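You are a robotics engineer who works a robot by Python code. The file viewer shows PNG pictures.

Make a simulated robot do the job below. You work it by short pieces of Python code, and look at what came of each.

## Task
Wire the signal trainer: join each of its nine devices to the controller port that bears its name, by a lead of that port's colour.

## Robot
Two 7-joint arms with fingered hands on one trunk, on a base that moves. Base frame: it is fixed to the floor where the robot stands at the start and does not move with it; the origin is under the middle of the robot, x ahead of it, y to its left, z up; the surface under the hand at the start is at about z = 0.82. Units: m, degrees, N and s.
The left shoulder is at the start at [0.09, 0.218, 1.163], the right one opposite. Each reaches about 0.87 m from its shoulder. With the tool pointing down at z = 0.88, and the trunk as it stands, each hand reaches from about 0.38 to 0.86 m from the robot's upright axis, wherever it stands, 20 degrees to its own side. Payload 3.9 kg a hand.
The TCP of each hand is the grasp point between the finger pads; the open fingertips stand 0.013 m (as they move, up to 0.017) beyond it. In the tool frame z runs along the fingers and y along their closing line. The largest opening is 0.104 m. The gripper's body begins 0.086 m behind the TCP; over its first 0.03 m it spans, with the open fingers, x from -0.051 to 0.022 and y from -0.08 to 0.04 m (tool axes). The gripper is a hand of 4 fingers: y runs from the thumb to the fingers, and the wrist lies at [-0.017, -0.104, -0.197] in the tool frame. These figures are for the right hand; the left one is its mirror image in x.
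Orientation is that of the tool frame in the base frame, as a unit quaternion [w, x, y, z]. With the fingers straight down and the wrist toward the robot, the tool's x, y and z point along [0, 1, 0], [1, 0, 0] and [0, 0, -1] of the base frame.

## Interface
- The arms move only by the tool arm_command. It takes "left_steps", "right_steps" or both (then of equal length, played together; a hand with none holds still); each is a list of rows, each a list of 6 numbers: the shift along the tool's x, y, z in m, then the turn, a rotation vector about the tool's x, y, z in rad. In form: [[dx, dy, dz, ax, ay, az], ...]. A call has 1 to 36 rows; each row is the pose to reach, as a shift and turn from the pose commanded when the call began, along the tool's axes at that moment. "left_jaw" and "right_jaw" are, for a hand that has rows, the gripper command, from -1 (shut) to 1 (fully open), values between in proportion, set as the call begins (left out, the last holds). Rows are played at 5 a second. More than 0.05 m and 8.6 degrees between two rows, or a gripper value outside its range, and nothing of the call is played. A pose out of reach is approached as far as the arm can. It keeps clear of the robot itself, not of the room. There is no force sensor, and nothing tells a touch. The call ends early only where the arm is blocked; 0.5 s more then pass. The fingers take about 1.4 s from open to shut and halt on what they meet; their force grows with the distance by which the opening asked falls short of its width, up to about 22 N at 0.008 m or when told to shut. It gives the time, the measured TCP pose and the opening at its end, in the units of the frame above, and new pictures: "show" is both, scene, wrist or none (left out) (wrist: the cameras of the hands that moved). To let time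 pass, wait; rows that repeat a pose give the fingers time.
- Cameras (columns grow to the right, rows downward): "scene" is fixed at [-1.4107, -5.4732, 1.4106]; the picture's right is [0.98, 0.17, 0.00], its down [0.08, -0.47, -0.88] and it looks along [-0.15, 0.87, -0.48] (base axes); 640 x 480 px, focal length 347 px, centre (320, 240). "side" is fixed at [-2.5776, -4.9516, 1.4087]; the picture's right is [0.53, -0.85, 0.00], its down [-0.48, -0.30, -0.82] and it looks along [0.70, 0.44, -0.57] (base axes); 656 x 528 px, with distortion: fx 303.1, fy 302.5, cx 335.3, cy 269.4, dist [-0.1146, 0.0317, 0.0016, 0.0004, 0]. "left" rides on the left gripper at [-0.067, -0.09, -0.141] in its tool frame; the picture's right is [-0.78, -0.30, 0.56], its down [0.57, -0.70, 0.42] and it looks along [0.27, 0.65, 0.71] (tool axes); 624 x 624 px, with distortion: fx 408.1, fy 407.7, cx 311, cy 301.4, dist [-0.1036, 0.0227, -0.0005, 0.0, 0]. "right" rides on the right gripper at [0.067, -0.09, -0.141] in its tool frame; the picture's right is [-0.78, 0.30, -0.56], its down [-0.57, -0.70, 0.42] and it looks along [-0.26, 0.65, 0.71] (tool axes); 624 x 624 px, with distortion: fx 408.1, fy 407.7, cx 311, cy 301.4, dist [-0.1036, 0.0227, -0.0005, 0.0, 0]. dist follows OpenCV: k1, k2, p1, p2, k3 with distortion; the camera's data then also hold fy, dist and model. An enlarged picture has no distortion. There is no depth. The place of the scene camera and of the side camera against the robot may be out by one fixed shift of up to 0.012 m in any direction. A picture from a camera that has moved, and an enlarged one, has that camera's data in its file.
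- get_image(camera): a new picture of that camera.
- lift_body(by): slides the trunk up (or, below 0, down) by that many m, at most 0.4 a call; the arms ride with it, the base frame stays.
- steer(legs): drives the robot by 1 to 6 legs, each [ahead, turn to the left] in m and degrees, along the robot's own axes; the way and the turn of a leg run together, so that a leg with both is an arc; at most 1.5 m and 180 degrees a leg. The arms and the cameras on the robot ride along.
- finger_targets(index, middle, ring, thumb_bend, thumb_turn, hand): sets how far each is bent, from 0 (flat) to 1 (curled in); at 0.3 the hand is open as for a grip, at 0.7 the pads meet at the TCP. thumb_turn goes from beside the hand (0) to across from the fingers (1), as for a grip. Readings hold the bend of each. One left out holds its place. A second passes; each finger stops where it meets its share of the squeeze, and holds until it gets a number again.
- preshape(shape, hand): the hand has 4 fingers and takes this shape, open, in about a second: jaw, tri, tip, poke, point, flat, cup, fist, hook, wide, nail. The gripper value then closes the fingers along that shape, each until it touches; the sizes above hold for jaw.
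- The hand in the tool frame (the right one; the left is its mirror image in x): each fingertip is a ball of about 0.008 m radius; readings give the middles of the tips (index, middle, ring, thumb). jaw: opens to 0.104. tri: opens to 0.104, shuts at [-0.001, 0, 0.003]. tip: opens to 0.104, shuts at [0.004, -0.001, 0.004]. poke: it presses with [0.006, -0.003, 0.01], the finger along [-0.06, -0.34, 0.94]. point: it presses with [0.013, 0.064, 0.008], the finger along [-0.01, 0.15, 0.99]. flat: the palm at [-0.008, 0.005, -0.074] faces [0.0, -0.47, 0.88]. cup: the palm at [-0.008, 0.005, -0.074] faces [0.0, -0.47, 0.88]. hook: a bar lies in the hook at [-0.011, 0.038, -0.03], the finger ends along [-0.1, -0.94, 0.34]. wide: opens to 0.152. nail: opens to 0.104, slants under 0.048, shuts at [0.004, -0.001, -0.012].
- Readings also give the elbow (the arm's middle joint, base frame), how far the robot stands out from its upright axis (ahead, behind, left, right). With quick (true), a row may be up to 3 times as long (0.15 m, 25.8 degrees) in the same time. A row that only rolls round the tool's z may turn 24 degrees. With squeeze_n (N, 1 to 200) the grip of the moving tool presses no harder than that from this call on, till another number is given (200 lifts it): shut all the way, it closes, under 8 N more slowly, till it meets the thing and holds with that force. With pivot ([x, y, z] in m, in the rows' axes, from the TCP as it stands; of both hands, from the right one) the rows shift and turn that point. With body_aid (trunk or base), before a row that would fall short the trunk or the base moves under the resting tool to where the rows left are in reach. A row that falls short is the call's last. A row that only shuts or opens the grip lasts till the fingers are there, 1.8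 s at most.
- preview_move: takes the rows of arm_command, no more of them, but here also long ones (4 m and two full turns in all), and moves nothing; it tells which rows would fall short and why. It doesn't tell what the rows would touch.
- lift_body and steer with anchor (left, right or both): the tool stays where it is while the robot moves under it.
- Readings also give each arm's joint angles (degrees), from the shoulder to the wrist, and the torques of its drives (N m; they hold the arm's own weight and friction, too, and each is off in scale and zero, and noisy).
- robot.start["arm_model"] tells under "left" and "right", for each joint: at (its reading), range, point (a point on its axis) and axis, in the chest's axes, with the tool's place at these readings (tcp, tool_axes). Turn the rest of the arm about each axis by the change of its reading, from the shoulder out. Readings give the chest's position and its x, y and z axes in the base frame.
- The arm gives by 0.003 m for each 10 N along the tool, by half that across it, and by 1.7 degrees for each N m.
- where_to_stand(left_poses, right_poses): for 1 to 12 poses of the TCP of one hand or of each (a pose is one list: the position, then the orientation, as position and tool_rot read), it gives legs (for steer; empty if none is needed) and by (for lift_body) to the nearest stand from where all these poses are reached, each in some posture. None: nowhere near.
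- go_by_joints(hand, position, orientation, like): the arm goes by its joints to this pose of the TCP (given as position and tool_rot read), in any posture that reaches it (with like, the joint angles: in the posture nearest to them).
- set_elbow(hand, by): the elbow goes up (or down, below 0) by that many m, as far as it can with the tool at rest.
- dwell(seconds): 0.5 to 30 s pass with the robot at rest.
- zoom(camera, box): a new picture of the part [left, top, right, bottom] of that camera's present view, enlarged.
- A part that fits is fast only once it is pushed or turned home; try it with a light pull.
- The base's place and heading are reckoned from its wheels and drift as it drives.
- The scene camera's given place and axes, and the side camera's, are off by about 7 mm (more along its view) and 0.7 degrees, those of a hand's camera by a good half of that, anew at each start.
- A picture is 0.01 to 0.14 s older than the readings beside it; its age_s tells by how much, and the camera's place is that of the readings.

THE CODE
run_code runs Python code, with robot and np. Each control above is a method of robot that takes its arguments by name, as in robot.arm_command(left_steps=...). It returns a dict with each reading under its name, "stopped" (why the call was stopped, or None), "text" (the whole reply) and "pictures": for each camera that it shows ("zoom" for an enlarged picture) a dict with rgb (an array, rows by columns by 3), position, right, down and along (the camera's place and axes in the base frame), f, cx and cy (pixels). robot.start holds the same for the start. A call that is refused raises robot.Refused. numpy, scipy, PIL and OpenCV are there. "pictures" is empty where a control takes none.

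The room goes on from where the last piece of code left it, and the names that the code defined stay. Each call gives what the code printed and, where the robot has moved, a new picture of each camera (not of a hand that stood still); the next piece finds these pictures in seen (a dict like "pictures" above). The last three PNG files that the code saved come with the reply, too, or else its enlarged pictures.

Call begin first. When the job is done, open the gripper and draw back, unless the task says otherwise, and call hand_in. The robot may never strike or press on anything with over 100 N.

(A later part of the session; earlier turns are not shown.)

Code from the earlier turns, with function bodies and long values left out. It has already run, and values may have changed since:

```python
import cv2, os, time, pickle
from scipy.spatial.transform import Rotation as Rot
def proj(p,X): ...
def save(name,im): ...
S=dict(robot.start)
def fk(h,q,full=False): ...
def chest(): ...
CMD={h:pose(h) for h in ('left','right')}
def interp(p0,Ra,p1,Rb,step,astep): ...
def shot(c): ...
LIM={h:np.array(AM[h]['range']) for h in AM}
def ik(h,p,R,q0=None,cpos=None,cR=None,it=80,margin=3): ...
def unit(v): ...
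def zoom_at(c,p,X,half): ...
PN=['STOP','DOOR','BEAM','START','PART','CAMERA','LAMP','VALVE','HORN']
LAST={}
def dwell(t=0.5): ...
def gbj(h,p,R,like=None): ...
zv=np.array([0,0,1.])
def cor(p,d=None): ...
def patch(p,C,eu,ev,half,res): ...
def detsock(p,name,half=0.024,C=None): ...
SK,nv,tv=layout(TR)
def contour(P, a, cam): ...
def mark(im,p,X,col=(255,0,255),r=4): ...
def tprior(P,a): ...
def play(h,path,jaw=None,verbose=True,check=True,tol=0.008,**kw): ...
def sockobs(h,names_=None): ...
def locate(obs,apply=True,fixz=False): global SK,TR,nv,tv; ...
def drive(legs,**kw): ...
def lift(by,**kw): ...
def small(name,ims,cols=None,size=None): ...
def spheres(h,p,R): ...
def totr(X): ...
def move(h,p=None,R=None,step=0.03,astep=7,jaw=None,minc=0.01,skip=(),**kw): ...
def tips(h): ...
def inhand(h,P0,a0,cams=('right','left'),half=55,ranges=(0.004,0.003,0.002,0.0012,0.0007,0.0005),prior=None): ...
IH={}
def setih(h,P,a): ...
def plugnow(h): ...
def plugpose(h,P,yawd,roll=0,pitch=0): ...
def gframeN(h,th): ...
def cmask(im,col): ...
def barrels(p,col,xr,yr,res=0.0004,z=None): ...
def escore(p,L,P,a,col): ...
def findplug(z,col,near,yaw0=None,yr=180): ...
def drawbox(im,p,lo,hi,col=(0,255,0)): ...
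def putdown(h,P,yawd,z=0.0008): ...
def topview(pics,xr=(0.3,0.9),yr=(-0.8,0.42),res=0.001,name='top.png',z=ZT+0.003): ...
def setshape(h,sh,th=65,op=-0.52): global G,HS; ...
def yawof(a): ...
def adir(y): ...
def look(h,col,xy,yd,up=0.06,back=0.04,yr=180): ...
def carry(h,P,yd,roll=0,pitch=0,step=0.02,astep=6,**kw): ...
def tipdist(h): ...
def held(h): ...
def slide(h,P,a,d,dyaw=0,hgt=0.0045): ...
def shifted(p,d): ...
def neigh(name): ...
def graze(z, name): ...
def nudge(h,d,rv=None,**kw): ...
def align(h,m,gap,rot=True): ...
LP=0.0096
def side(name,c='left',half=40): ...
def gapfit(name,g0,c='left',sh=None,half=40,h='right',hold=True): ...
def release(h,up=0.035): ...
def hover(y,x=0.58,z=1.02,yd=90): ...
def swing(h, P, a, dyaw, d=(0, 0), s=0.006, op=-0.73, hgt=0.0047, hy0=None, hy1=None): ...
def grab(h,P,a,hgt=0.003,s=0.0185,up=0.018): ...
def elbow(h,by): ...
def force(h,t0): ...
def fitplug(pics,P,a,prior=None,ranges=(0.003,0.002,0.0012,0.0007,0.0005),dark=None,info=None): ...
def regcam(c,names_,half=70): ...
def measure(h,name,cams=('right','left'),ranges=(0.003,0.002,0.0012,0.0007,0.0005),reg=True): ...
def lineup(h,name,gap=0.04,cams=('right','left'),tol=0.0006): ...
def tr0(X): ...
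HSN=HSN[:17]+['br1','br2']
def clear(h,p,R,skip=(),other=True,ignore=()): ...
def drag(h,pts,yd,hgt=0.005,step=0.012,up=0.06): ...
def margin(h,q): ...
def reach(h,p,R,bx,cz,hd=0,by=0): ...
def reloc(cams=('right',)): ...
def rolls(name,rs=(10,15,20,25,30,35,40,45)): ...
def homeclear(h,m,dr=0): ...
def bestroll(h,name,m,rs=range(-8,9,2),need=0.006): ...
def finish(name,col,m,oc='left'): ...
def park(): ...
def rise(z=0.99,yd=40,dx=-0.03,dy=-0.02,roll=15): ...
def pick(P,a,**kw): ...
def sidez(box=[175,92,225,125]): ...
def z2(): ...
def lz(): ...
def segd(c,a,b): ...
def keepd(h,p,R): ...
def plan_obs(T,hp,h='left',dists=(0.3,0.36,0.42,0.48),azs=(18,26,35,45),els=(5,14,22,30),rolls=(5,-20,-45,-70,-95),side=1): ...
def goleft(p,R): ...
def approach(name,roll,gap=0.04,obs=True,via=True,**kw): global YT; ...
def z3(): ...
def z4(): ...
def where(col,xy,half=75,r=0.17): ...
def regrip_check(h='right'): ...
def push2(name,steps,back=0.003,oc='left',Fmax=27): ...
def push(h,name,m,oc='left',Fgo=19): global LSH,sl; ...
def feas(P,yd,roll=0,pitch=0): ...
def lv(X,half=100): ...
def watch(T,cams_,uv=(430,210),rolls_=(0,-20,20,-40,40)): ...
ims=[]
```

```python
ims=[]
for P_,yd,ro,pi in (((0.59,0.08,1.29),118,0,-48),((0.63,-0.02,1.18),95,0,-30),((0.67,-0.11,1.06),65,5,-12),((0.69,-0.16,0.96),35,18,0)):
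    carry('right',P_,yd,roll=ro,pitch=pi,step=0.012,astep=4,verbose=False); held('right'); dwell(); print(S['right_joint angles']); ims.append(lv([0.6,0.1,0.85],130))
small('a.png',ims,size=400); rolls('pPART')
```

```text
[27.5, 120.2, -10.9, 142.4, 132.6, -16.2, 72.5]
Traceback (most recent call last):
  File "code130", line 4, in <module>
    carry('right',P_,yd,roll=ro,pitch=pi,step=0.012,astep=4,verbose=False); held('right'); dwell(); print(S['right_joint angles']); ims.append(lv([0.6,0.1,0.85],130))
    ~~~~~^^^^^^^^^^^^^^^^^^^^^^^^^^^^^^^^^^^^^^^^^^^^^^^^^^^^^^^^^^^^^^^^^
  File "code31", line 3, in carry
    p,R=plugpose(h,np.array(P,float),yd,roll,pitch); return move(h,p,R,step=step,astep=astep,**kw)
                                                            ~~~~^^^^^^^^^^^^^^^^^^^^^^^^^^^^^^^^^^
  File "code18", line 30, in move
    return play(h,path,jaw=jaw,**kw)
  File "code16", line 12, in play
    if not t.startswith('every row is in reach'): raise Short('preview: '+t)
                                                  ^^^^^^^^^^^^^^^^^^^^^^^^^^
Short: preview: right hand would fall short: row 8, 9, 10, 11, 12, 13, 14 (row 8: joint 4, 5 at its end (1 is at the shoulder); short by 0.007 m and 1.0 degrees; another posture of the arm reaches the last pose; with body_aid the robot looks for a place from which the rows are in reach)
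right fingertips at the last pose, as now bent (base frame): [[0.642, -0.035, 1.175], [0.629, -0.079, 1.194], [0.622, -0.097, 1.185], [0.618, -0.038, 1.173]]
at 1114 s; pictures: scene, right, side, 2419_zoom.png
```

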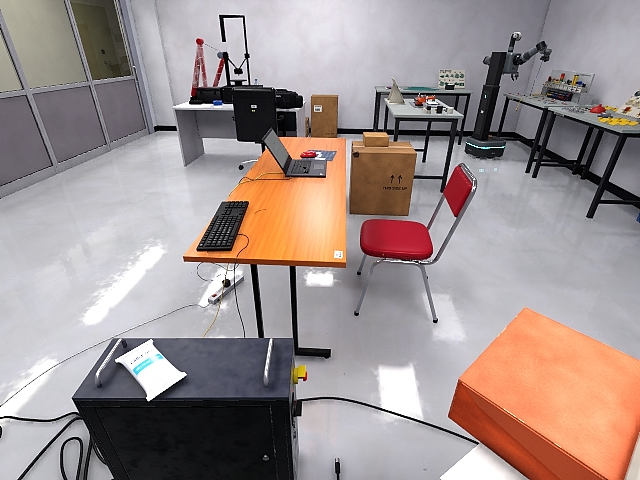

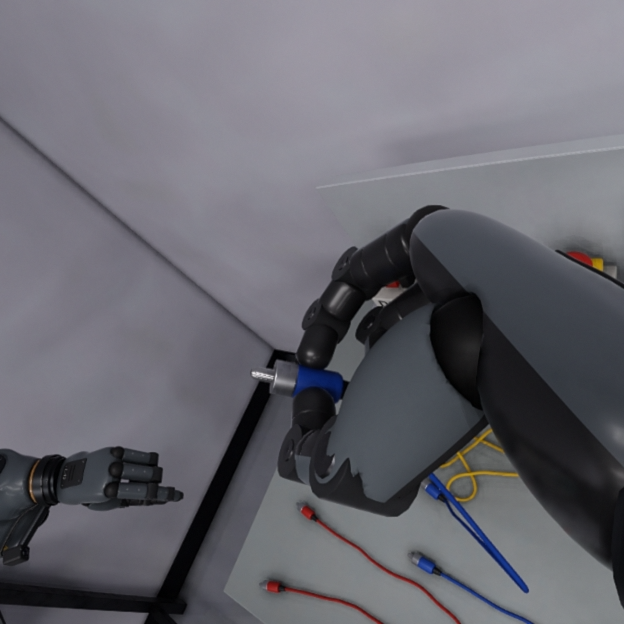

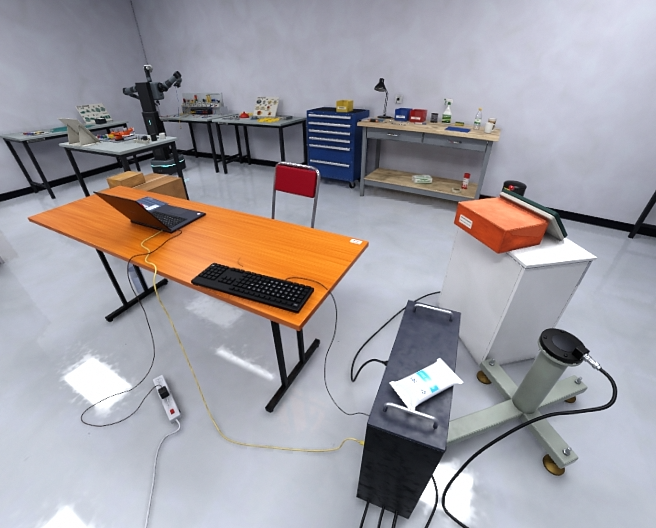

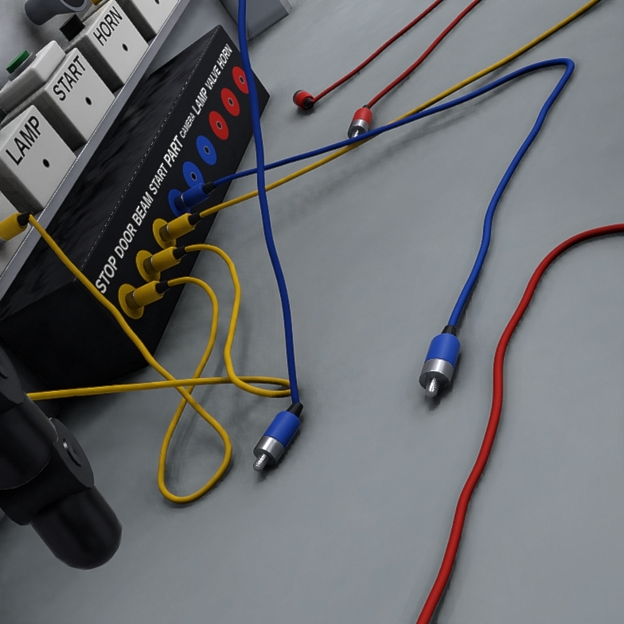

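```python
print(S['right_elbow'])
elbow('right',-0.2); held('right')
ims=[]
for P_,yd,ro,pi in (((0.64,-0.02,1.18),100,0,-32),((0.67,-0.11,1.06),68,5,-12),((0.69,-0.16,0.96),35,18,0)):
    carry('right',P_,yd,roll=ro,pitch=pi,step=0.012,astep=4,verbose=False); held('right'); dwell(); print(S['right_joint angles']); ims.append(lv([0.6,0.1,0.85],130))
small('a.png',ims,size=500); rolls('pPART')
```

```text
[0.3694, -0.4088, 1.425]
elbow [0.3693, -0.4129, 1.4203] [30.5, 119.2, -14.1, 143.0, 129.5, -16.7, 74.8] [-1.2697 -0.4187 -1.0794]
[11.6, 147.6, -15.6, 144.9, 152.7, 3.6, 51.5]
Traceback (most recent call last):
  File "code131", line 6, in <module>
    carry('right',P_,yd,roll=ro,pitch=pi,step=0.012,astep=4,verbose=False); held('right'); dwell(); print(S['right_joint angles']); ims.append(lv([0.6,0.1,0.85],130))
    ~~~~~^^^^^^^^^^^^^^^^^^^^^^^^^^^^^^^^^^^^^^^^^^^^^^^^^^^^^^^^^^^^^^^^^
  File "code31", line 3, in carry
    p,R=plugpose(h,np.array(P,float),yd,roll,pitch); return move(h,p,R,step=step,astep=astep,**kw)
                                                            ~~~~^^^^^^^^^^^^^^^^^^^^^^^^^^^^^^^^^^
  File "code18", line 30, in move
    return play(h,path,jaw=jaw,**kw)
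  File "code16", line 12, in play
    if not t.startswith('every row is in reach'): raise Short('preview: '+t)
                                                  ^^^^^^^^^^^^^^^^^^^^^^^^^^
Short: preview: right hand would fall short: row 1, 2, 3, 4, 5, 6, 7, 8, 9, 10, 11, 12, 13 (row 1: joint 2, 4 at its end (1 is at the shoulder); short by 0.01 m and 4.0 degrees; another posture of the arm reaches the last pose; with body_aid the robot looks for a place from which the rows are in reach)
right fingertips at the last pose, as now bent (base frame): [[0.674, -0.13, 1.059], [0.648, -0.157, 1.092], [0.633, -0.172, 1.089], [0.651, -0.122, 1.06]]
at 1122 s; pictures: scene, right, side, 2428_zoom.png
```

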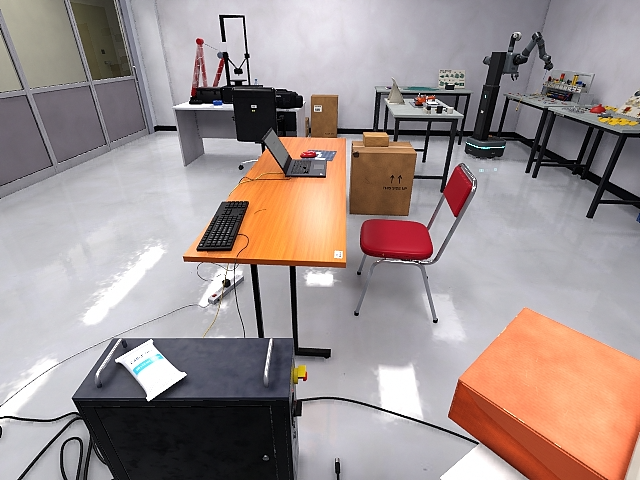

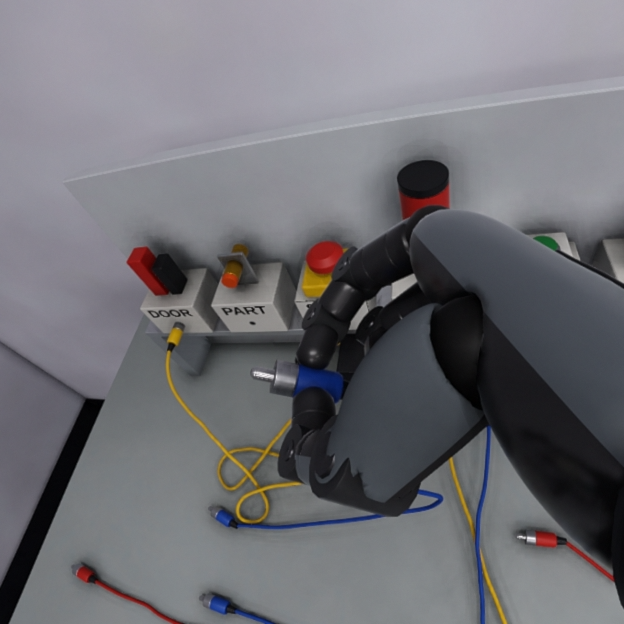

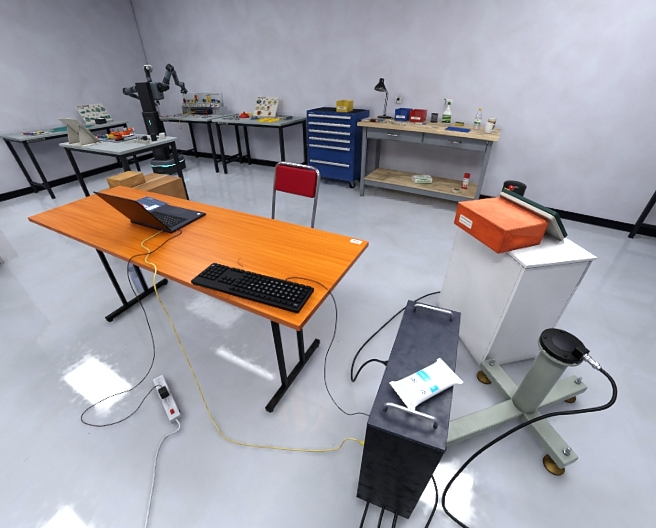

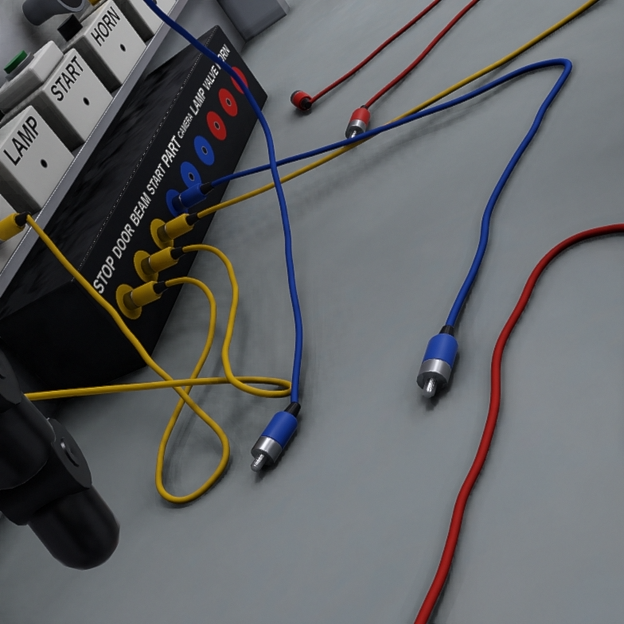

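```python
print(S['right_joint angles'],S['right_elbow'])
for P_,yd,ro,pi in (((0.71,0.0,1.18),100,0,-32),((0.71,0.0,1.18),100,-15,-32),((0.72,0.02,1.16),100,0,-32)): print(feas(P_,yd,ro,pi))
carry('right',(0.715,0.01,1.17),100,pitch=-32,step=0.012,verbose=False); held('right'); print(S['right_joint angles'],S['right_elbow'])
for k in range(3):
    z0=S['right_elbow'][2]; elbow('right',-0.15); held('right')
    if S['right_elbow'][2]<1.12 or z0-S['right_elbow'][2]<0.01: break
save('a.png',lv([0.6,0.1,0.85],130))
```

```text
[11.6, 147.6, -15.6, 144.9, 152.7, 3.6, 51.5] [0.3278, -0.3322, 1.517]
(np.float64(0.0172), [-11, 144, 0, 131, 137, 5, 68], 0.0757)
(np.float64(0.0404), [-12, 144, 3, 135, 161, 25, 41], 0.0863)
(np.float64(0.0283), [-21, 144, 9, 126, 151, 6, 56], 0.0606)
[-16.4, 147.4, 7.3, 125.8, 159.6, 2.3, 46.4] [0.3998, -0.2972, 1.5047]
elbow [0.3994, -0.2966, 1.5058] [-16.4, 147.4, 7.3, 125.8, 159.6, 2.2, 46.4] [-1.055   0.1044  1.4019]
at 1125 s; pictures: scene, right, side, a.png
```

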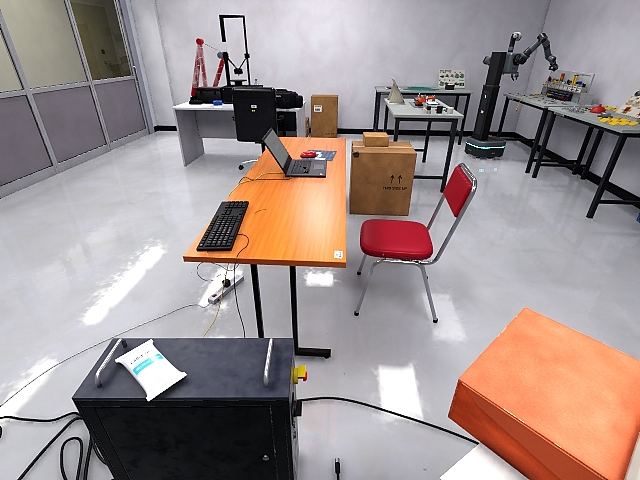

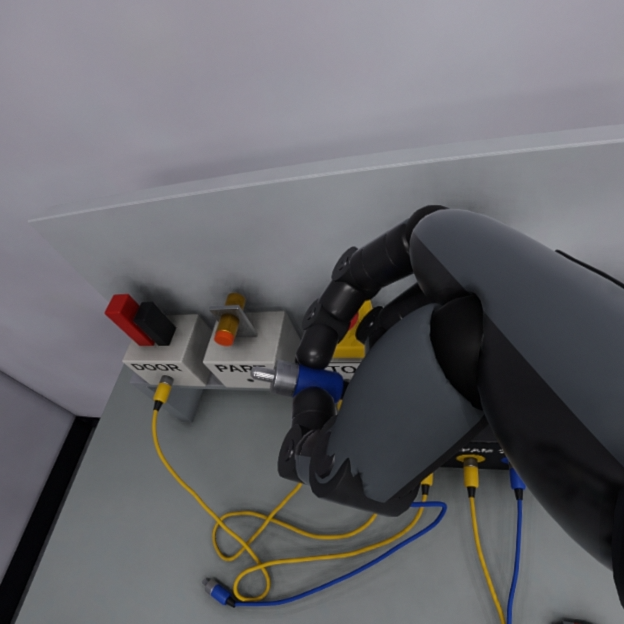

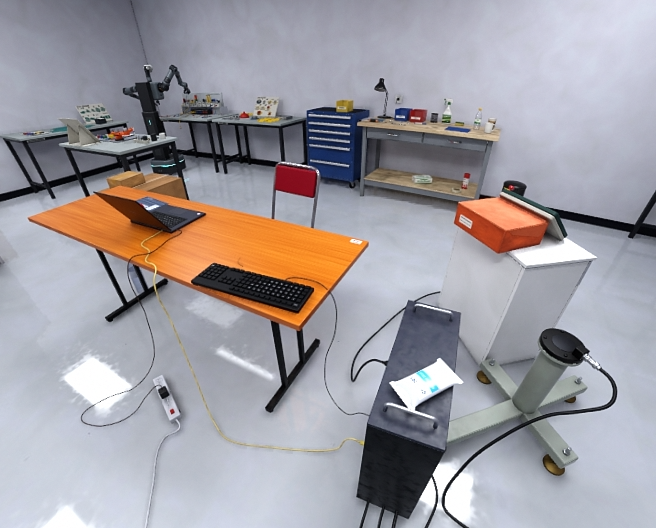

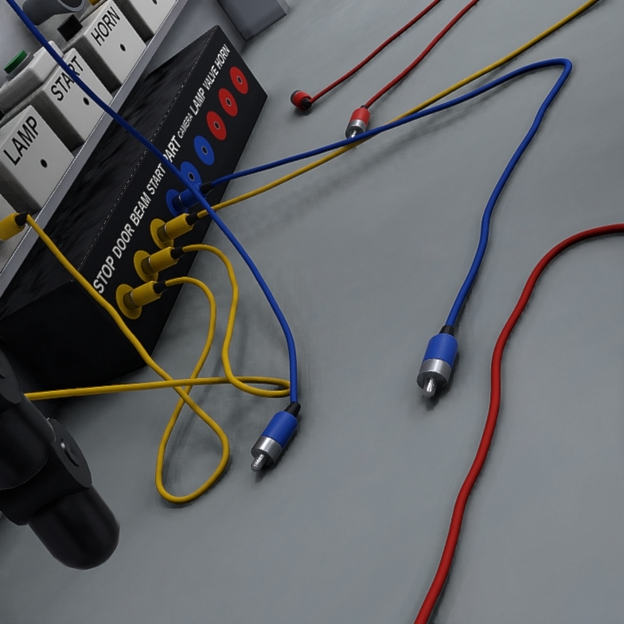

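```python
q0=np.array(S['right_joint angles']); pg,Rg=plugpose('right',np.array([0.68,-0.04,1.14]),88,0,-22)
qg,e,pts=ik('right',pg,Rg,q0=[-5,35,20,128,50,-75,75]); print(qg.round(),e,pts[3])
```

```text
[ -6.  56.   5. 141.  40. -78.  94.] 0.029327211068792606 [ 0.3667 -0.4023  1.1127]
at 1125 s; pictures: none, as the robot has not moved
```

```python
from scipy.optimize import least_squares
c0,Rc=chest(); lo=LIM['right'][:,0]+2; hi=LIM['right'][:,1]-2; print(LIM['right'].T)
def FK(q):
    P,Rt,pts,axs=fk('right',q,True); return c0+Rc@P,Rc@Rt,(Rc@pts.T).T+c0
pg,Rg=plugpose('right',np.array([0.69,-0.06,1.10]),80,0,-15)
best=min((ik('right',pg,Rg,q0=s0) for s0 in ([-5,35,20,128,50,-75,75],[-10,20,0,128,10,-75,75],[0,10,-10,120,0,-90,90])),key=lambda o:o[1]+0.001*o[2][3][2]); qg=best[0]; print(qg.round(),best[1],best[2][3])
N=14; p0,R0_=FK(q0)[:2]; ref=interp(p0,R0_,pg,Rg,1e9,1e9)
from scipy.spatial.transform import Slerp
sl_=Slerp([0,1],Rot.from_matrix([R0_,Rg]))
def res(x):
    Q=np.vstack([q0,x.reshape(N-1,7),qg]); r=[np.diff(Q,axis=0).ravel()/12]
    for k in range(1,N):
        p,R,_=FK(Q[k]); r.append((p-(p0+(pg-p0)*k/N))/0.012); r.append(Rot.from_matrix(R@sl_(k/N).as_matrix().T).as_rotvec()/0.25)
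    return np.concatenate(r)
x0=np.clip(np.linspace(q0,qg,N+1)[1:-1],lo+0.1,hi-0.1).ravel()
sol=least_squares(res,x0,bounds=(np.tile(lo,N-1),np.tile(hi,N-1)),max_nfev=25)
Q=np.vstack([q0,sol.x.reshape(N-1,7),qg])
for q in Q:
    p,R,pts=FK(q); a_=R@IH['right'][1]; print(q.round().astype(int),p.round(3),'yaw %.0f pitch %.0f'%(yawof(a_),np.degrees(np.arcsin(a_[2]))),clear('right',p,R),pts[3].round(2))
```

```text
[[ -66.  -23. -147.    2. -164. -115. -172.]
 [ 170.  147.  147.  144.  164.  115.  172.]]
[ -2.  35.  -1. 141.  18. -93.  83.] 0.0014455032676137854 [ 0.3523 -0.327   1.037 ]
[-16 147   7 126 160   2  46] [ 0.72  -0.001  1.151] yaw 100 pitch 32 (0.0664, 'ipip', 'lamp') [ 0.4  -0.3   1.51]
[-17 143   7 126 146  -1  56] [ 0.718 -0.006  1.147] yaw 101 pitch 32 (0.0614, 'ipip', 'lamp') [ 0.4  -0.32  1.49]
[-17 138   6 127 133  -5  65] [ 0.716 -0.012  1.142] yaw 101 pitch 32 (0.0573, 'ipip', 'lamp') [ 0.4  -0.34  1.48]
[-17 132   6 127 119 -10  74] [ 0.713 -0.018  1.138] yaw 101 pitch 32 (0.0547, 'ipip', 'lamp') [ 0.41 -0.36  1.46]
[-16 124   6 128 105 -16  83] [ 0.711 -0.024  1.134] yaw 100 pitch 31 (0.0539, 'ipip', 'lamp') [ 0.4  -0.39  1.43]
[-14 115   5 130  92 -23  90] [ 0.708 -0.03   1.129] yaw 99 pitch 29 (0.0548, 'ipip', 'lamp') [ 0.4  -0.41  1.39]
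[-12 106   5 132  80 -32  95] [ 0.707 -0.035  1.124] yaw 97 pitch 28 (0.0566, 'ipip', 'lamp') [ 0.4  -0.43  1.35]
[-10  97   4 134  70 -41  99] [ 0.705 -0.039  1.119] yaw 95 pitch 25 (0.059, 'ipip', 'lamp') [ 0.39 -0.44  1.31]
[ -9  87   3 136  61 -51 100] [ 0.703 -0.044  1.114] yaw 93 pitch 24 (0.0623, 'ipip', 'lamp') [ 0.39 -0.45  1.26]
[ -8  78   3 138  53 -59 100] [ 0.701 -0.049  1.109] yaw 91 pitch 22 (0.0661, 'ipip', 'lamp') [ 0.39 -0.44  1.22]
[ -7  69   2 140  45 -67  99] [ 0.699 -0.055  1.105] yaw 89 pitch 21 (0.0701, 'ipip', 'lamp') [ 0.38 -0.43  1.17]
[ -6  60   1 141  38 -75  96] [ 0.697 -0.06   1.1  ] yaw 87 pitch 19 (0.0739, 'ipip', 'lamp') [ 0.37 -0.41  1.13]
[ -4  52   0 141  32 -81  92] [ 0.694 -0.065  1.095] yaw 85 pitch 18 (0.0777, 'ipip', 'lamp') [ 0.37 -0.39  1.09]
[ -3  43  -1 141  25 -87  88] [ 0.692 -0.071  1.09 ] yaw 82 pitch 17 (0.0816, 'ipip', 'lamp') [ 0.36 -0.36  1.06]
[ -2  35  -1 141  18 -93  83] [ 0.691 -0.077  1.085] yaw 80 pitch 15 (0.0853, 'ipip', 'lamp') [ 0.35 -0.33  1.04]
at 1125 s; pictures: none, as the robot has not moved
```

```python
for k in (1,2,4,6,8,10,12,14):
    p,R,_=FK(Q[k]); gbj('right',p,R,like=Q[k]); held('right')
    if np.abs(np.array(S['right_joint angles'])-Q[k]).max()>20: print('off the plan'); break
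save('a.png',lv([0.6,0.1,0.85],130))
```

```text
right gbj [ 0.7192 -0.0069  1.1458] [-17.2, 143.2, 7.7, 124.2, 157.2, -2.6, 45.5] None
right gbj [ 0.7157 -0.013   1.1414] [-16.3, 137.4, 5.5, 127.0, 129.5, -4.5, 67.6] None
right gbj [ 0.7107 -0.0245  1.1338] [-15.7, 122.0, 6.5, 128.3, 102.8, -17.5, 83.6] None
right gbj [ 0.7066 -0.0359  1.1229] [-9.1, 103.5, 2.2, 131.9, 79.3, -33.9, 93.9] None
right gbj [ 0.7034 -0.0446  1.1135] [-8.6, 86.5, 4.5, 136.4, 61.0, -52.0, 99.7] None
right gbj [ 0.6982 -0.0552  1.1044] [-6.0, 68.0, 3.0, 139.8, 46.1, -68.9, 97.5] None
right gbj [ 0.6937 -0.0658  1.0955] [-7.6, 66.6, 0.8, 141.8, 37.8, -72.6, 101.7] None
right gbj [ 0.6905 -0.0768  1.0849] [-5.1, 56.9, -1.8, 142.5, 29.4, -83.8, 99.0] None
off the plan
at 1139 s; pictures: scene, right, side, a.png
```

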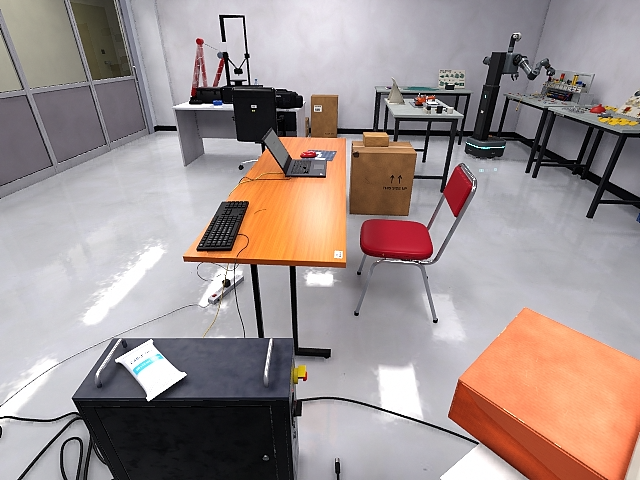

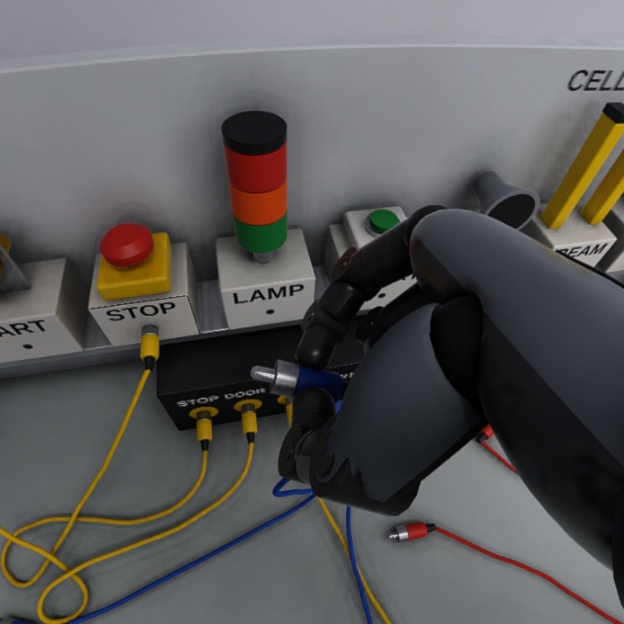

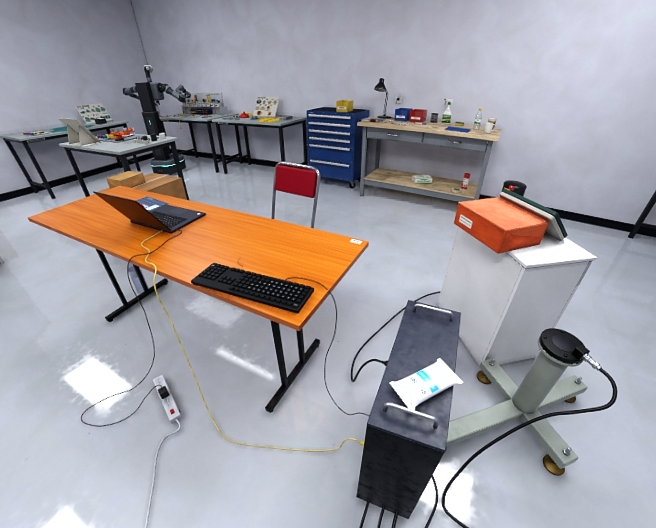

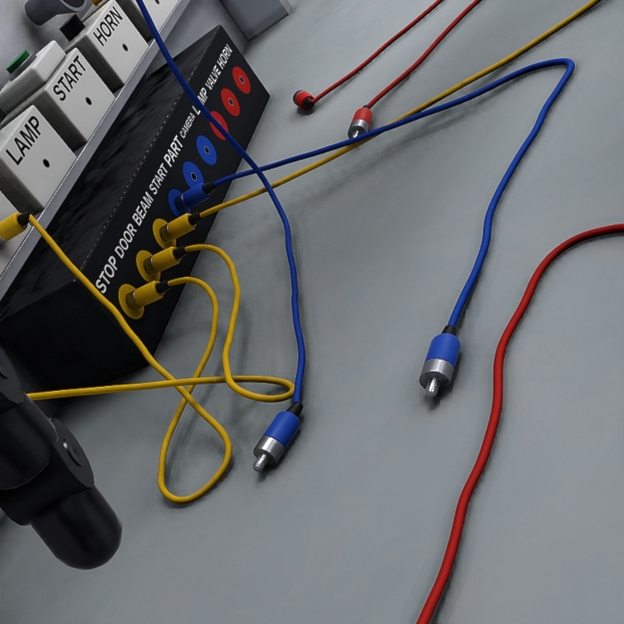

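```python
carry('right',(0.70,-0.12,1.01),55,roll=8,pitch=-5,step=0.015,verbose=False); held('right'); print(S['right_joint angles'])
elbow('right',-0.08)
carry('right',(0.70,-0.16,0.95),30,roll=18,step=0.015,verbose=False); held('right'); print(S['right_joint angles'])
rolls('pPART'); save('a.png',lv([0.62,0.05,0.85],130))
```

```text
[-4.6, 54.0, -10.6, 134.5, 21.5, -97.5, 113.8]
elbow [0.337, -0.3121, 1.0181] [-3.2, 31.1, -5.5, 131.7, 5.3, -103.8, 94.9] [ 0.2192 -0.6671 -0.7501]
[-1.4, 22.9, -2.5, 121.4, 2.5, -112.6, 108.7]
10 (0.0065, 'cam', 'dev'); 15 (-0.0011, 'cam', 'start'); 20 (-0.0074, 'cam', 'start'); 25 (-0.0074, 'cam', 'start'); 30 (-0.0074, 'cam', 'start'); 35 (-0.0074, 'cam', 'start'); 40 (-0.0025, 'cam', 'start'); 45 (0.0071, 'cam', 'dev');
at 1144 s; pictures: scene, right, side, a.png
```

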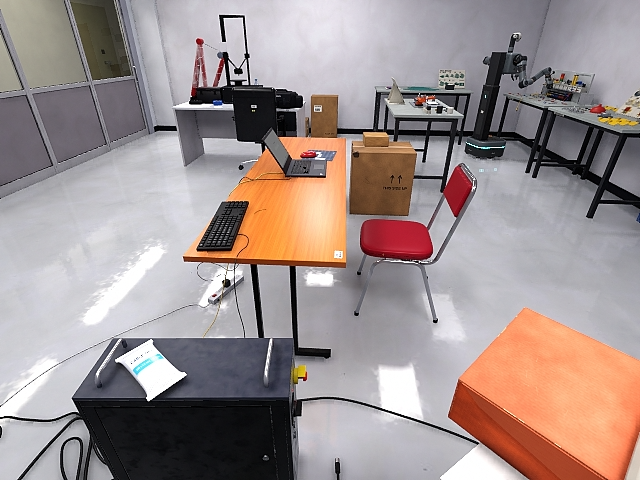

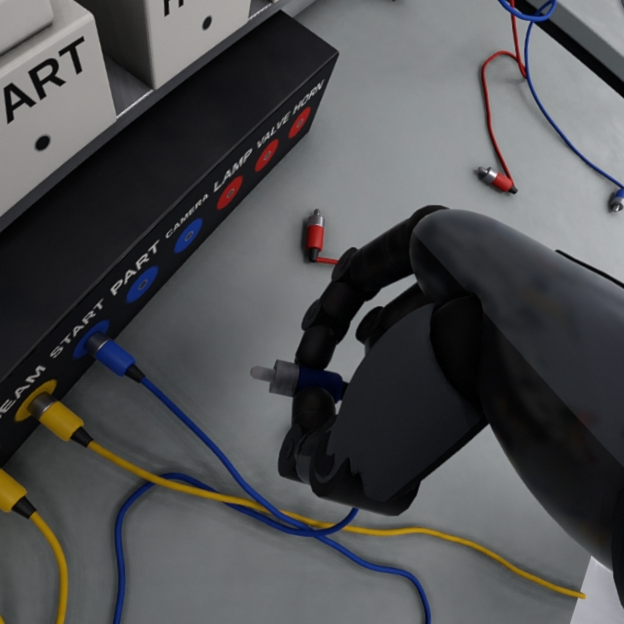

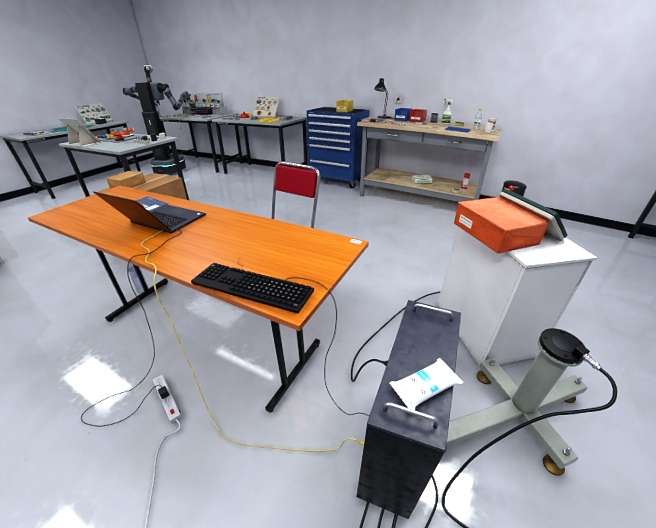

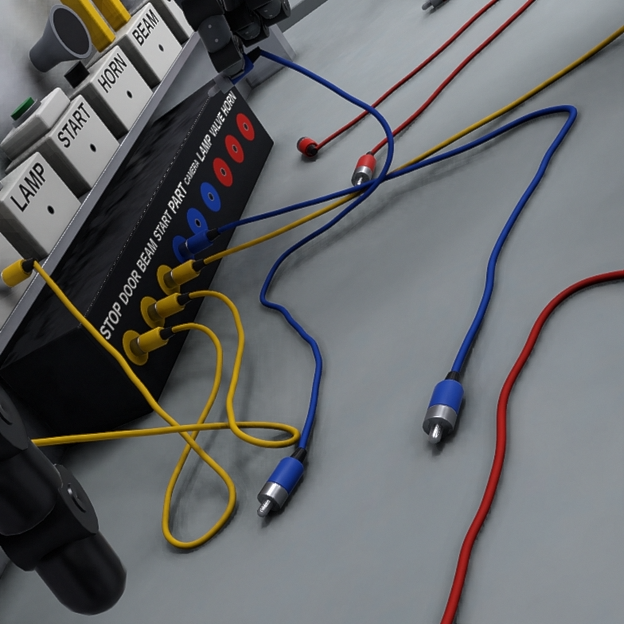

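```python
IH['right']=(np.array([0.019,-0.0078,-0.0045]),unit(np.array([0.90,-0.26,0.35])))
m=approach('pPART',28)
print([(d,homeclear('right',m,d)) for d in (-16,-12,-8,-4,0,4,8,12,16)])
```

```text
right at [ 0.7247 -0.1693  0.8502] err mm [-0.3 -0.1 -0.9] deg [0.1 0.2 0.4] w 0.0051 q [2.7, 12.9, 3.2, 102.5, 0.3, -101.8, 128.3] elbow z 0.9899
obs [ 2.    0.36 45.    5.    5.  ] [0.6874 0.0039 0.8863] [ 16.  -1. -43.  62. -42.  25.  45.]
tip(depth,right,up) [-41.93  -0.77  -1.17] axis(r,u) [3.2 1.4] inl 101 td 23.7 tool [19.3 -7.9 -4.4] [ 0.929 -0.217  0.299]  r:[-1.2  1.  -0.1]2 l:[0. 0. 0.]0
tip(depth,right,up) [-39.63  -0.38  -0.05] axis(r,u) [0.3 0.2] inl 102 td 23.7 tool [19.4 -7.7 -4.6] [ 0.929 -0.219  0.298]  r:[-2.5  1.7 -0.4]2 l:[0. 0. 0.]0
tip(depth,right,up) [-39.72  -0.49  -0.03] axis(r,u) [0.3 0.2] inl 101 td 23.7 tool [19.4 -7.7 -4.8] [ 0.929 -0.219  0.298]  r:[-2.5  1.8 -0.3]2 l:[0. 0. 0.]0
tip(depth,right,up) [-39.34   0.58  -0.58] axis(r,u) [0.4 0.2] inl 97 td 23.7 tool [17.4 -6.4 -5.1] [ 0.929 -0.218  0.298]  r:[-0.7  2.   0.3]2 l:[0. 0. 0.]0
tip(depth,right,up) [-40.21  -0.03  -0.49] axis(r,u) [ 0.4 -0.4] inl 74 td 23.7 tool [19.2 -6.8 -3.6] [ 0.927 -0.213  0.307]  r:[-2.3  1.6  0.1]2 l:[0. 0. 0.]0
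tip(depth,right,up) [-39.74   0.07   0.47] axis(r,u) [0.3 0.2] inl 99 td 23.7 tool [20.7 -7.6 -4. ] [ 0.929 -0.22   0.298]  r:[-2.3  1.9 -0. ]2 l:[0. 0. 0.]0
tip(depth,right,up) [-39.78   0.08   0.56] axis(r,u) [0.3 0.2] inl 98 td 23.7 tool [20.7 -7.6 -4.1] [ 0.929 -0.22   0.298]  r:[-2.4  2.  -0. ]2 l:[0. 0. 0.]0
tip(depth,right,up) [-40.69   0.2    0.43] axis(r,u) [0.4 0.2] inl 99 td 23.7 tool [20.4 -9.  -2.8] [ 0.929 -0.218  0.298]  r:[-3.   1.1 -0.2]2 l:[0. 0. 0.]0
Traceback (most recent call last):
  File "code137", line 3, in <module>
    m=approach('pPART',28)
  File "code75", line 38, in approach
    dwell(); return lineup('right',name,gap)
                    ~~~~~~^^^^^^^^^^^^^^^^^^
  File "code49", line 11, in lineup
    raise Short('not lined up')
Short: not lined up
at 1158 s; pictures: scene, right, left, side, a.png
```

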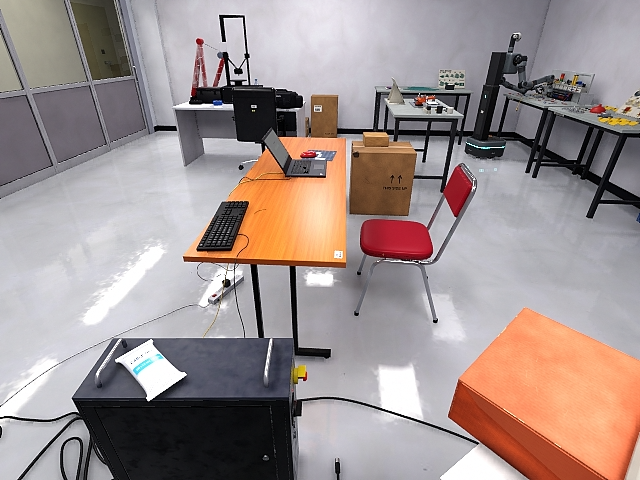

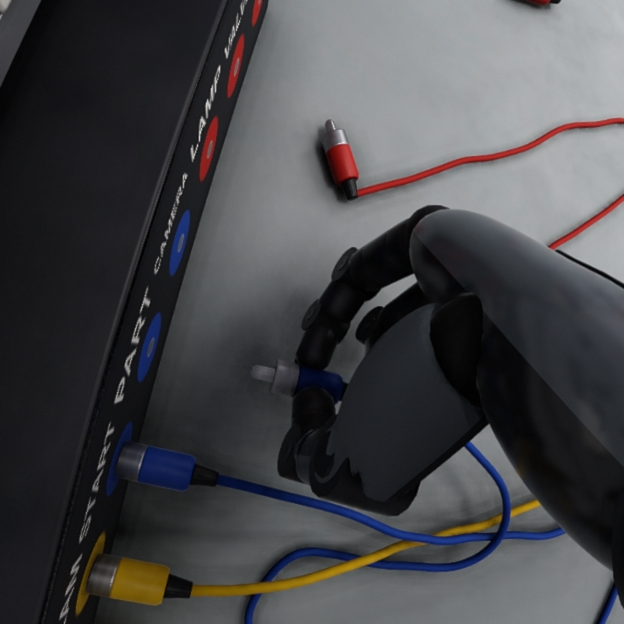

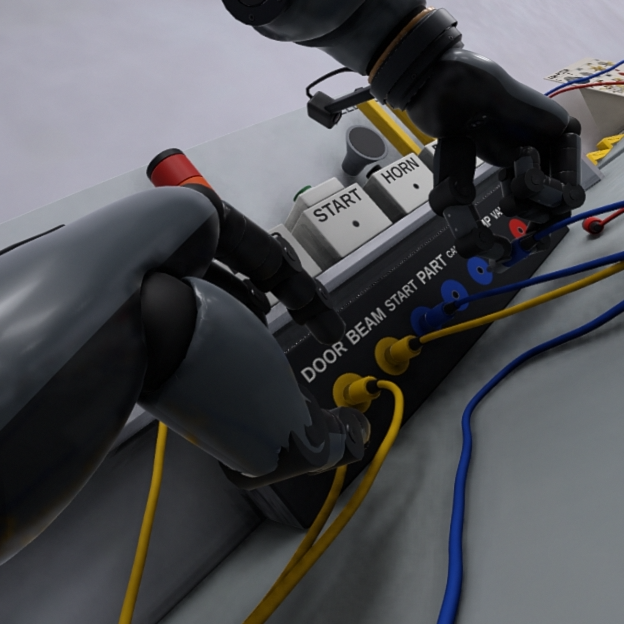

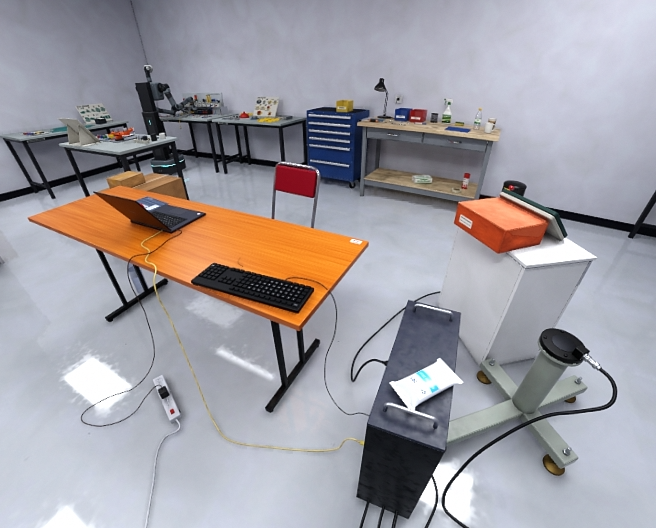

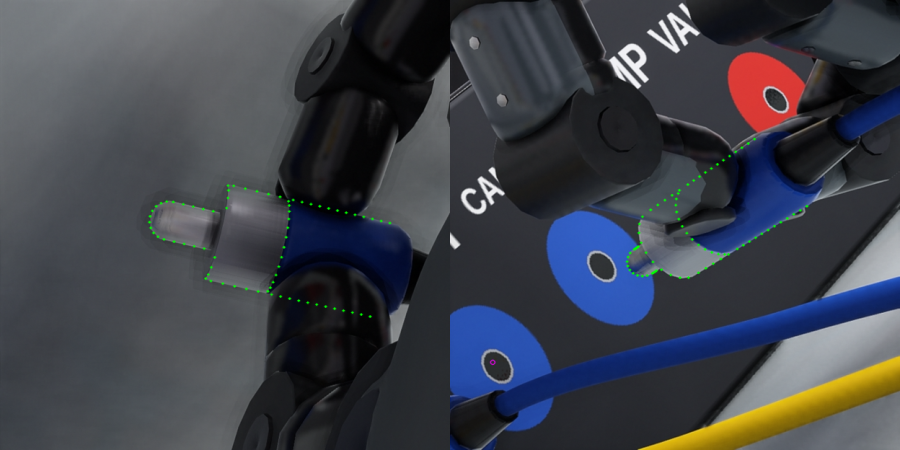

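```python
m=LAST['m']
print([(28+d,homeclear('right',m,d)) for d in (-18,-14,-10,-5,0,5,10,14,17,20,24)])
def homeinfo(m,dr):
    p,R=CMD['right']; e=m[2]; Q=Rot.from_rotvec(nv*np.radians(dr)).as_matrix(); P=p+R@IH['right'][0]
    p2,R2=P+Q@(p-P)+nv*(-e[0]+LP),Q@R; c,r=spheres('right',p2,R2)
    q,err,pts=ik('right',p2,R2)
    return {n:totr(c[HSN.index(n)]).round(3).tolist() for n in ('cam','tip_','idip','rpip')},q.round().tolist(),round(err,4),pts[3].round(2)
for d in (-14,0,17,20): print(28+d,homeinfo(m,d))
```

```text
[(10, (0.0092, 'cam', 'dev')), (14, (0.0038, 'cam', 'start')), (18, (-0.0025, 'cam', 'start')), (23, (-0.0028, 'cam', 'start')), (28, (-0.0028, 'cam', 'start')), (33, (-0.0028, 'cam', 'start')), (38, (-0.0017, 'cam', 'start')), (42, (0.0056, 'cam', 'start')), (45, (0.0094, 'cam', 'dev')), (48, (0.0043, 'cam', 'horn')), (52, (-0.0006, 'cam', 'horn'))]
14 ({'cam': [0.024, -0.041, 0.171], 'tip_': [-0.014, -0.031, 0.019], 'idip': [-0.019, 0.037, 0.001], 'rpip': [-0.064, 0.021, 0.014]}, [14.0, 13.0, -0.0, 86.0, -13.0, -101.0, 126.0], np.float64(0.0002), array([ 0.39, -0.2 ,  1.  ]))
28 ({'cam': [0.024, 0.001, 0.176], 'tip_': [-0.014, -0.025, 0.026], 'idip': [-0.019, 0.036, -0.008], 'rpip': [-0.064, 0.024, 0.009]}, [13.0, 14.0, 6.0, 90.0, 1.0, -100.0, 123.0], np.float64(0.0002), array([ 0.38, -0.21,  1.  ]))
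45 ({'cam': [0.024, 0.052, 0.168], 'tip_': [-0.014, -0.017, 0.032], 'idip': [-0.019, 0.032, -0.018], 'rpip': [-0.064, 0.025, 0.002]}, [12.0, 15.0, 15.0, 91.0, 18.0, -99.0, 119.0], np.float64(0.0002), array([ 0.38, -0.22,  1.  ]))
48 ({'cam': [0.024, 0.061, 0.165], 'tip_': [-0.014, -0.015, 0.033], 'idip': [-0.019, 0.031, -0.019], 'rpip': [-0.064, 0.025, 0.0]}, [12.0, 16.0, 16.0, 91.0, 21.0, -99.0, 119.0], np.float64(0.0002), array([ 0.38, -0.22,  1.  ]))
at 1158 s; pictures: none, as the robot has not moved
```

```python
detsock0=detsock
def dethole(p,name,half=0.012):
    p=cor(p); C=SK[name]; res=0.0001
    if (C-p['position'])@p['along']<0.03: return None
    im,ok,X=patch(p,C,tv,-zv,half,res)
    if ok.mean()<0.7: return None
    f=cv2.GaussianBlur(im.astype(np.float32),(0,0),2); i=PN.index(name[1:])//3
    s=[(f[...,0]+f[...,1])/2-f[...,2],f[...,2]-(f[...,0]+f[...,1])/2,f[...,0]-(f[...,1]+f[...,2])/2][i]
    t=np.percentile(s[ok],65)
    if t<25: return None
    cs,_=cv2.findContours(((s<t/2)&ok).astype(np.uint8),cv2.RETR_EXTERNAL,cv2.CHAIN_APPROX_NONE); best=None
    for c in cs:
        A=cv2.contourArea(c)*(res*1000)**2
        if not 24<A<55: continue
        M=cv2.moments(c); u,v=M['m10']/M['m00'],M['m01']/M['m00']; rr=np.hypot(c[:,0,0]-u,c[:,0,1]-v)
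        if rr.std()/rr.mean()>0.06: continue
        d=np.hypot(u-im.shape[1]/2,v-im.shape[0]/2)*res
        if d<0.006 and (best is None or d<best[0]): best=(d,C+tv*(u*res-half)-zv*(v*res-half),rr.mean()*res)
    return None if best is None else (proj(p,best[1]),best[1],best[2])
def detsock(p,name,half=0.024,C=None):
    d=detsock0(p,name,half,C)
    if d is None and name[0]=='p' and C is None and unit(SK[name]-p['position'])@nv>0.35: d=dethole(p,name)
    return d
s_=cor(shot('left'))
for n in ('pPART','pCAMERA','pLAMP'):
    z=zoom_at('left',s_,SK[n],70); d0=detsock0(z,n); d1=dethole(z,n); print(n,None if d0 is None else (totr(d0[1])-totr(SK[n]))*1e3,None if d1 is None else ((totr(d1[1])-totr(SK[n]))*1e3,d1[2]))
nudge('right',np.zeros(3),nv*np.radians(16),astep=3,minc=0.002); dwell(); m=lineup('right','pPART',0.04); print(homeclear('right',m))
```

```text
pPART None (array([-0.    , -1.1566, -2.0724]), np.float64(0.003863073511524887))
pCAMERA None (array([-0.    , -1.2193, -2.0604]), np.float64(0.0038514209820270694))
pLAMP None None
tip(depth,right,up) [-40.08  -0.52   0.62] axis(r,u) [ 0.5 -0. ] inl 103 td 23.7 tool [19.6 -7.7 -5.1] [ 0.93  -0.219  0.296]  r:[-1.5  2.9  0.6]2 l:[-0.4 -0.8  2.2]2
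tip(depth,right,up) [-40.31   0.32  -0.01] axis(r,u) [ 0.6 -0. ] inl 103 td 23.7 tool [19.6 -7.8 -5. ] [ 0.93  -0.22   0.294]  r:[-2.3  1.6  0.4]2 l:[-0.4 -0.7  2.1]2
(0.01, 'cam', 'dev')
at 1162 s; pictures: scene, right, side, a.png
```

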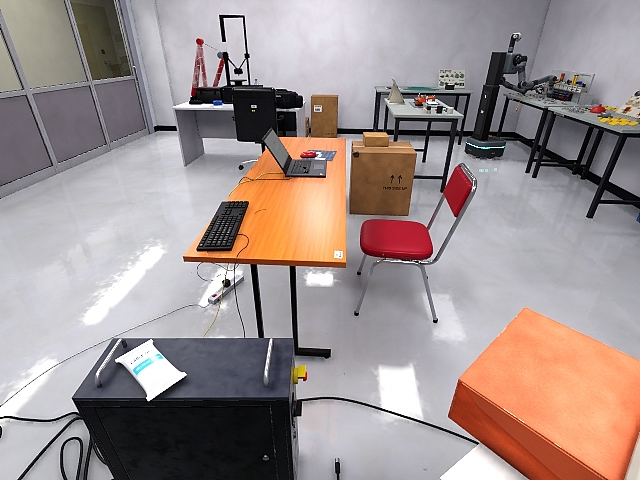

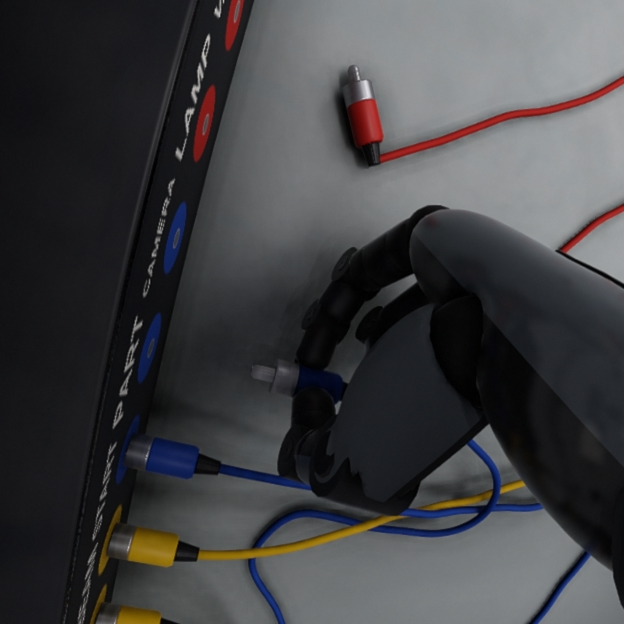

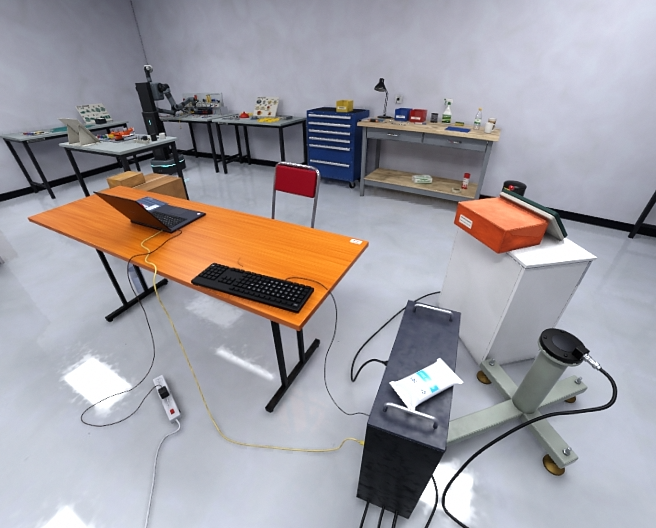

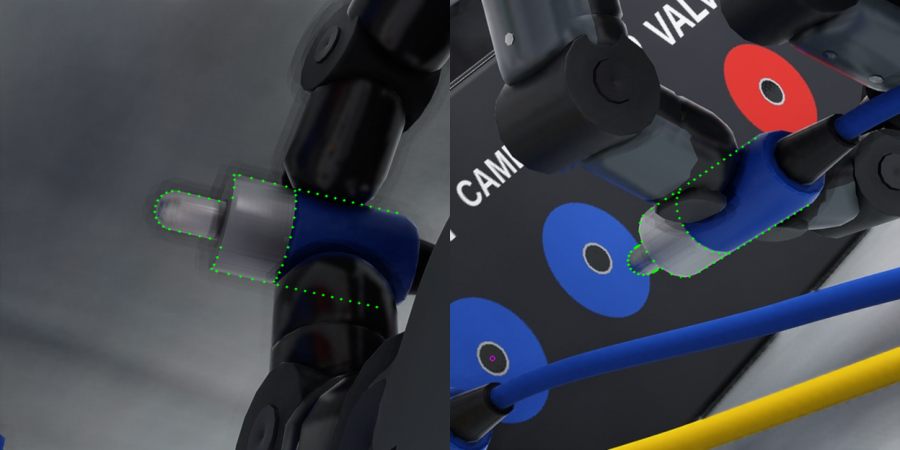

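```python
finish('pPART','b',m)
```

```text
home clearance (0.01, 'cam', 'dev') best ((0.01, 'cam', 'dev'), 0)
3.5:2.8 F[1 0 2] | 8.0:4.4 F[ 6 -1  3] | 12.0:6.7 F[11 -1  1] | 14.5:11.1 F[11 -1  2] | 16.0:11.8 F[14  0  0] | 17.5:11.9 F[18  0 -1] | 10.6:9.8 F[-1 -1  0] | 8.6:9.5 F[-5  0  1] | 11.1:9.8 F[ 2 -1  1]
at 1180 s; pictures: scene, right, side, a.png
```

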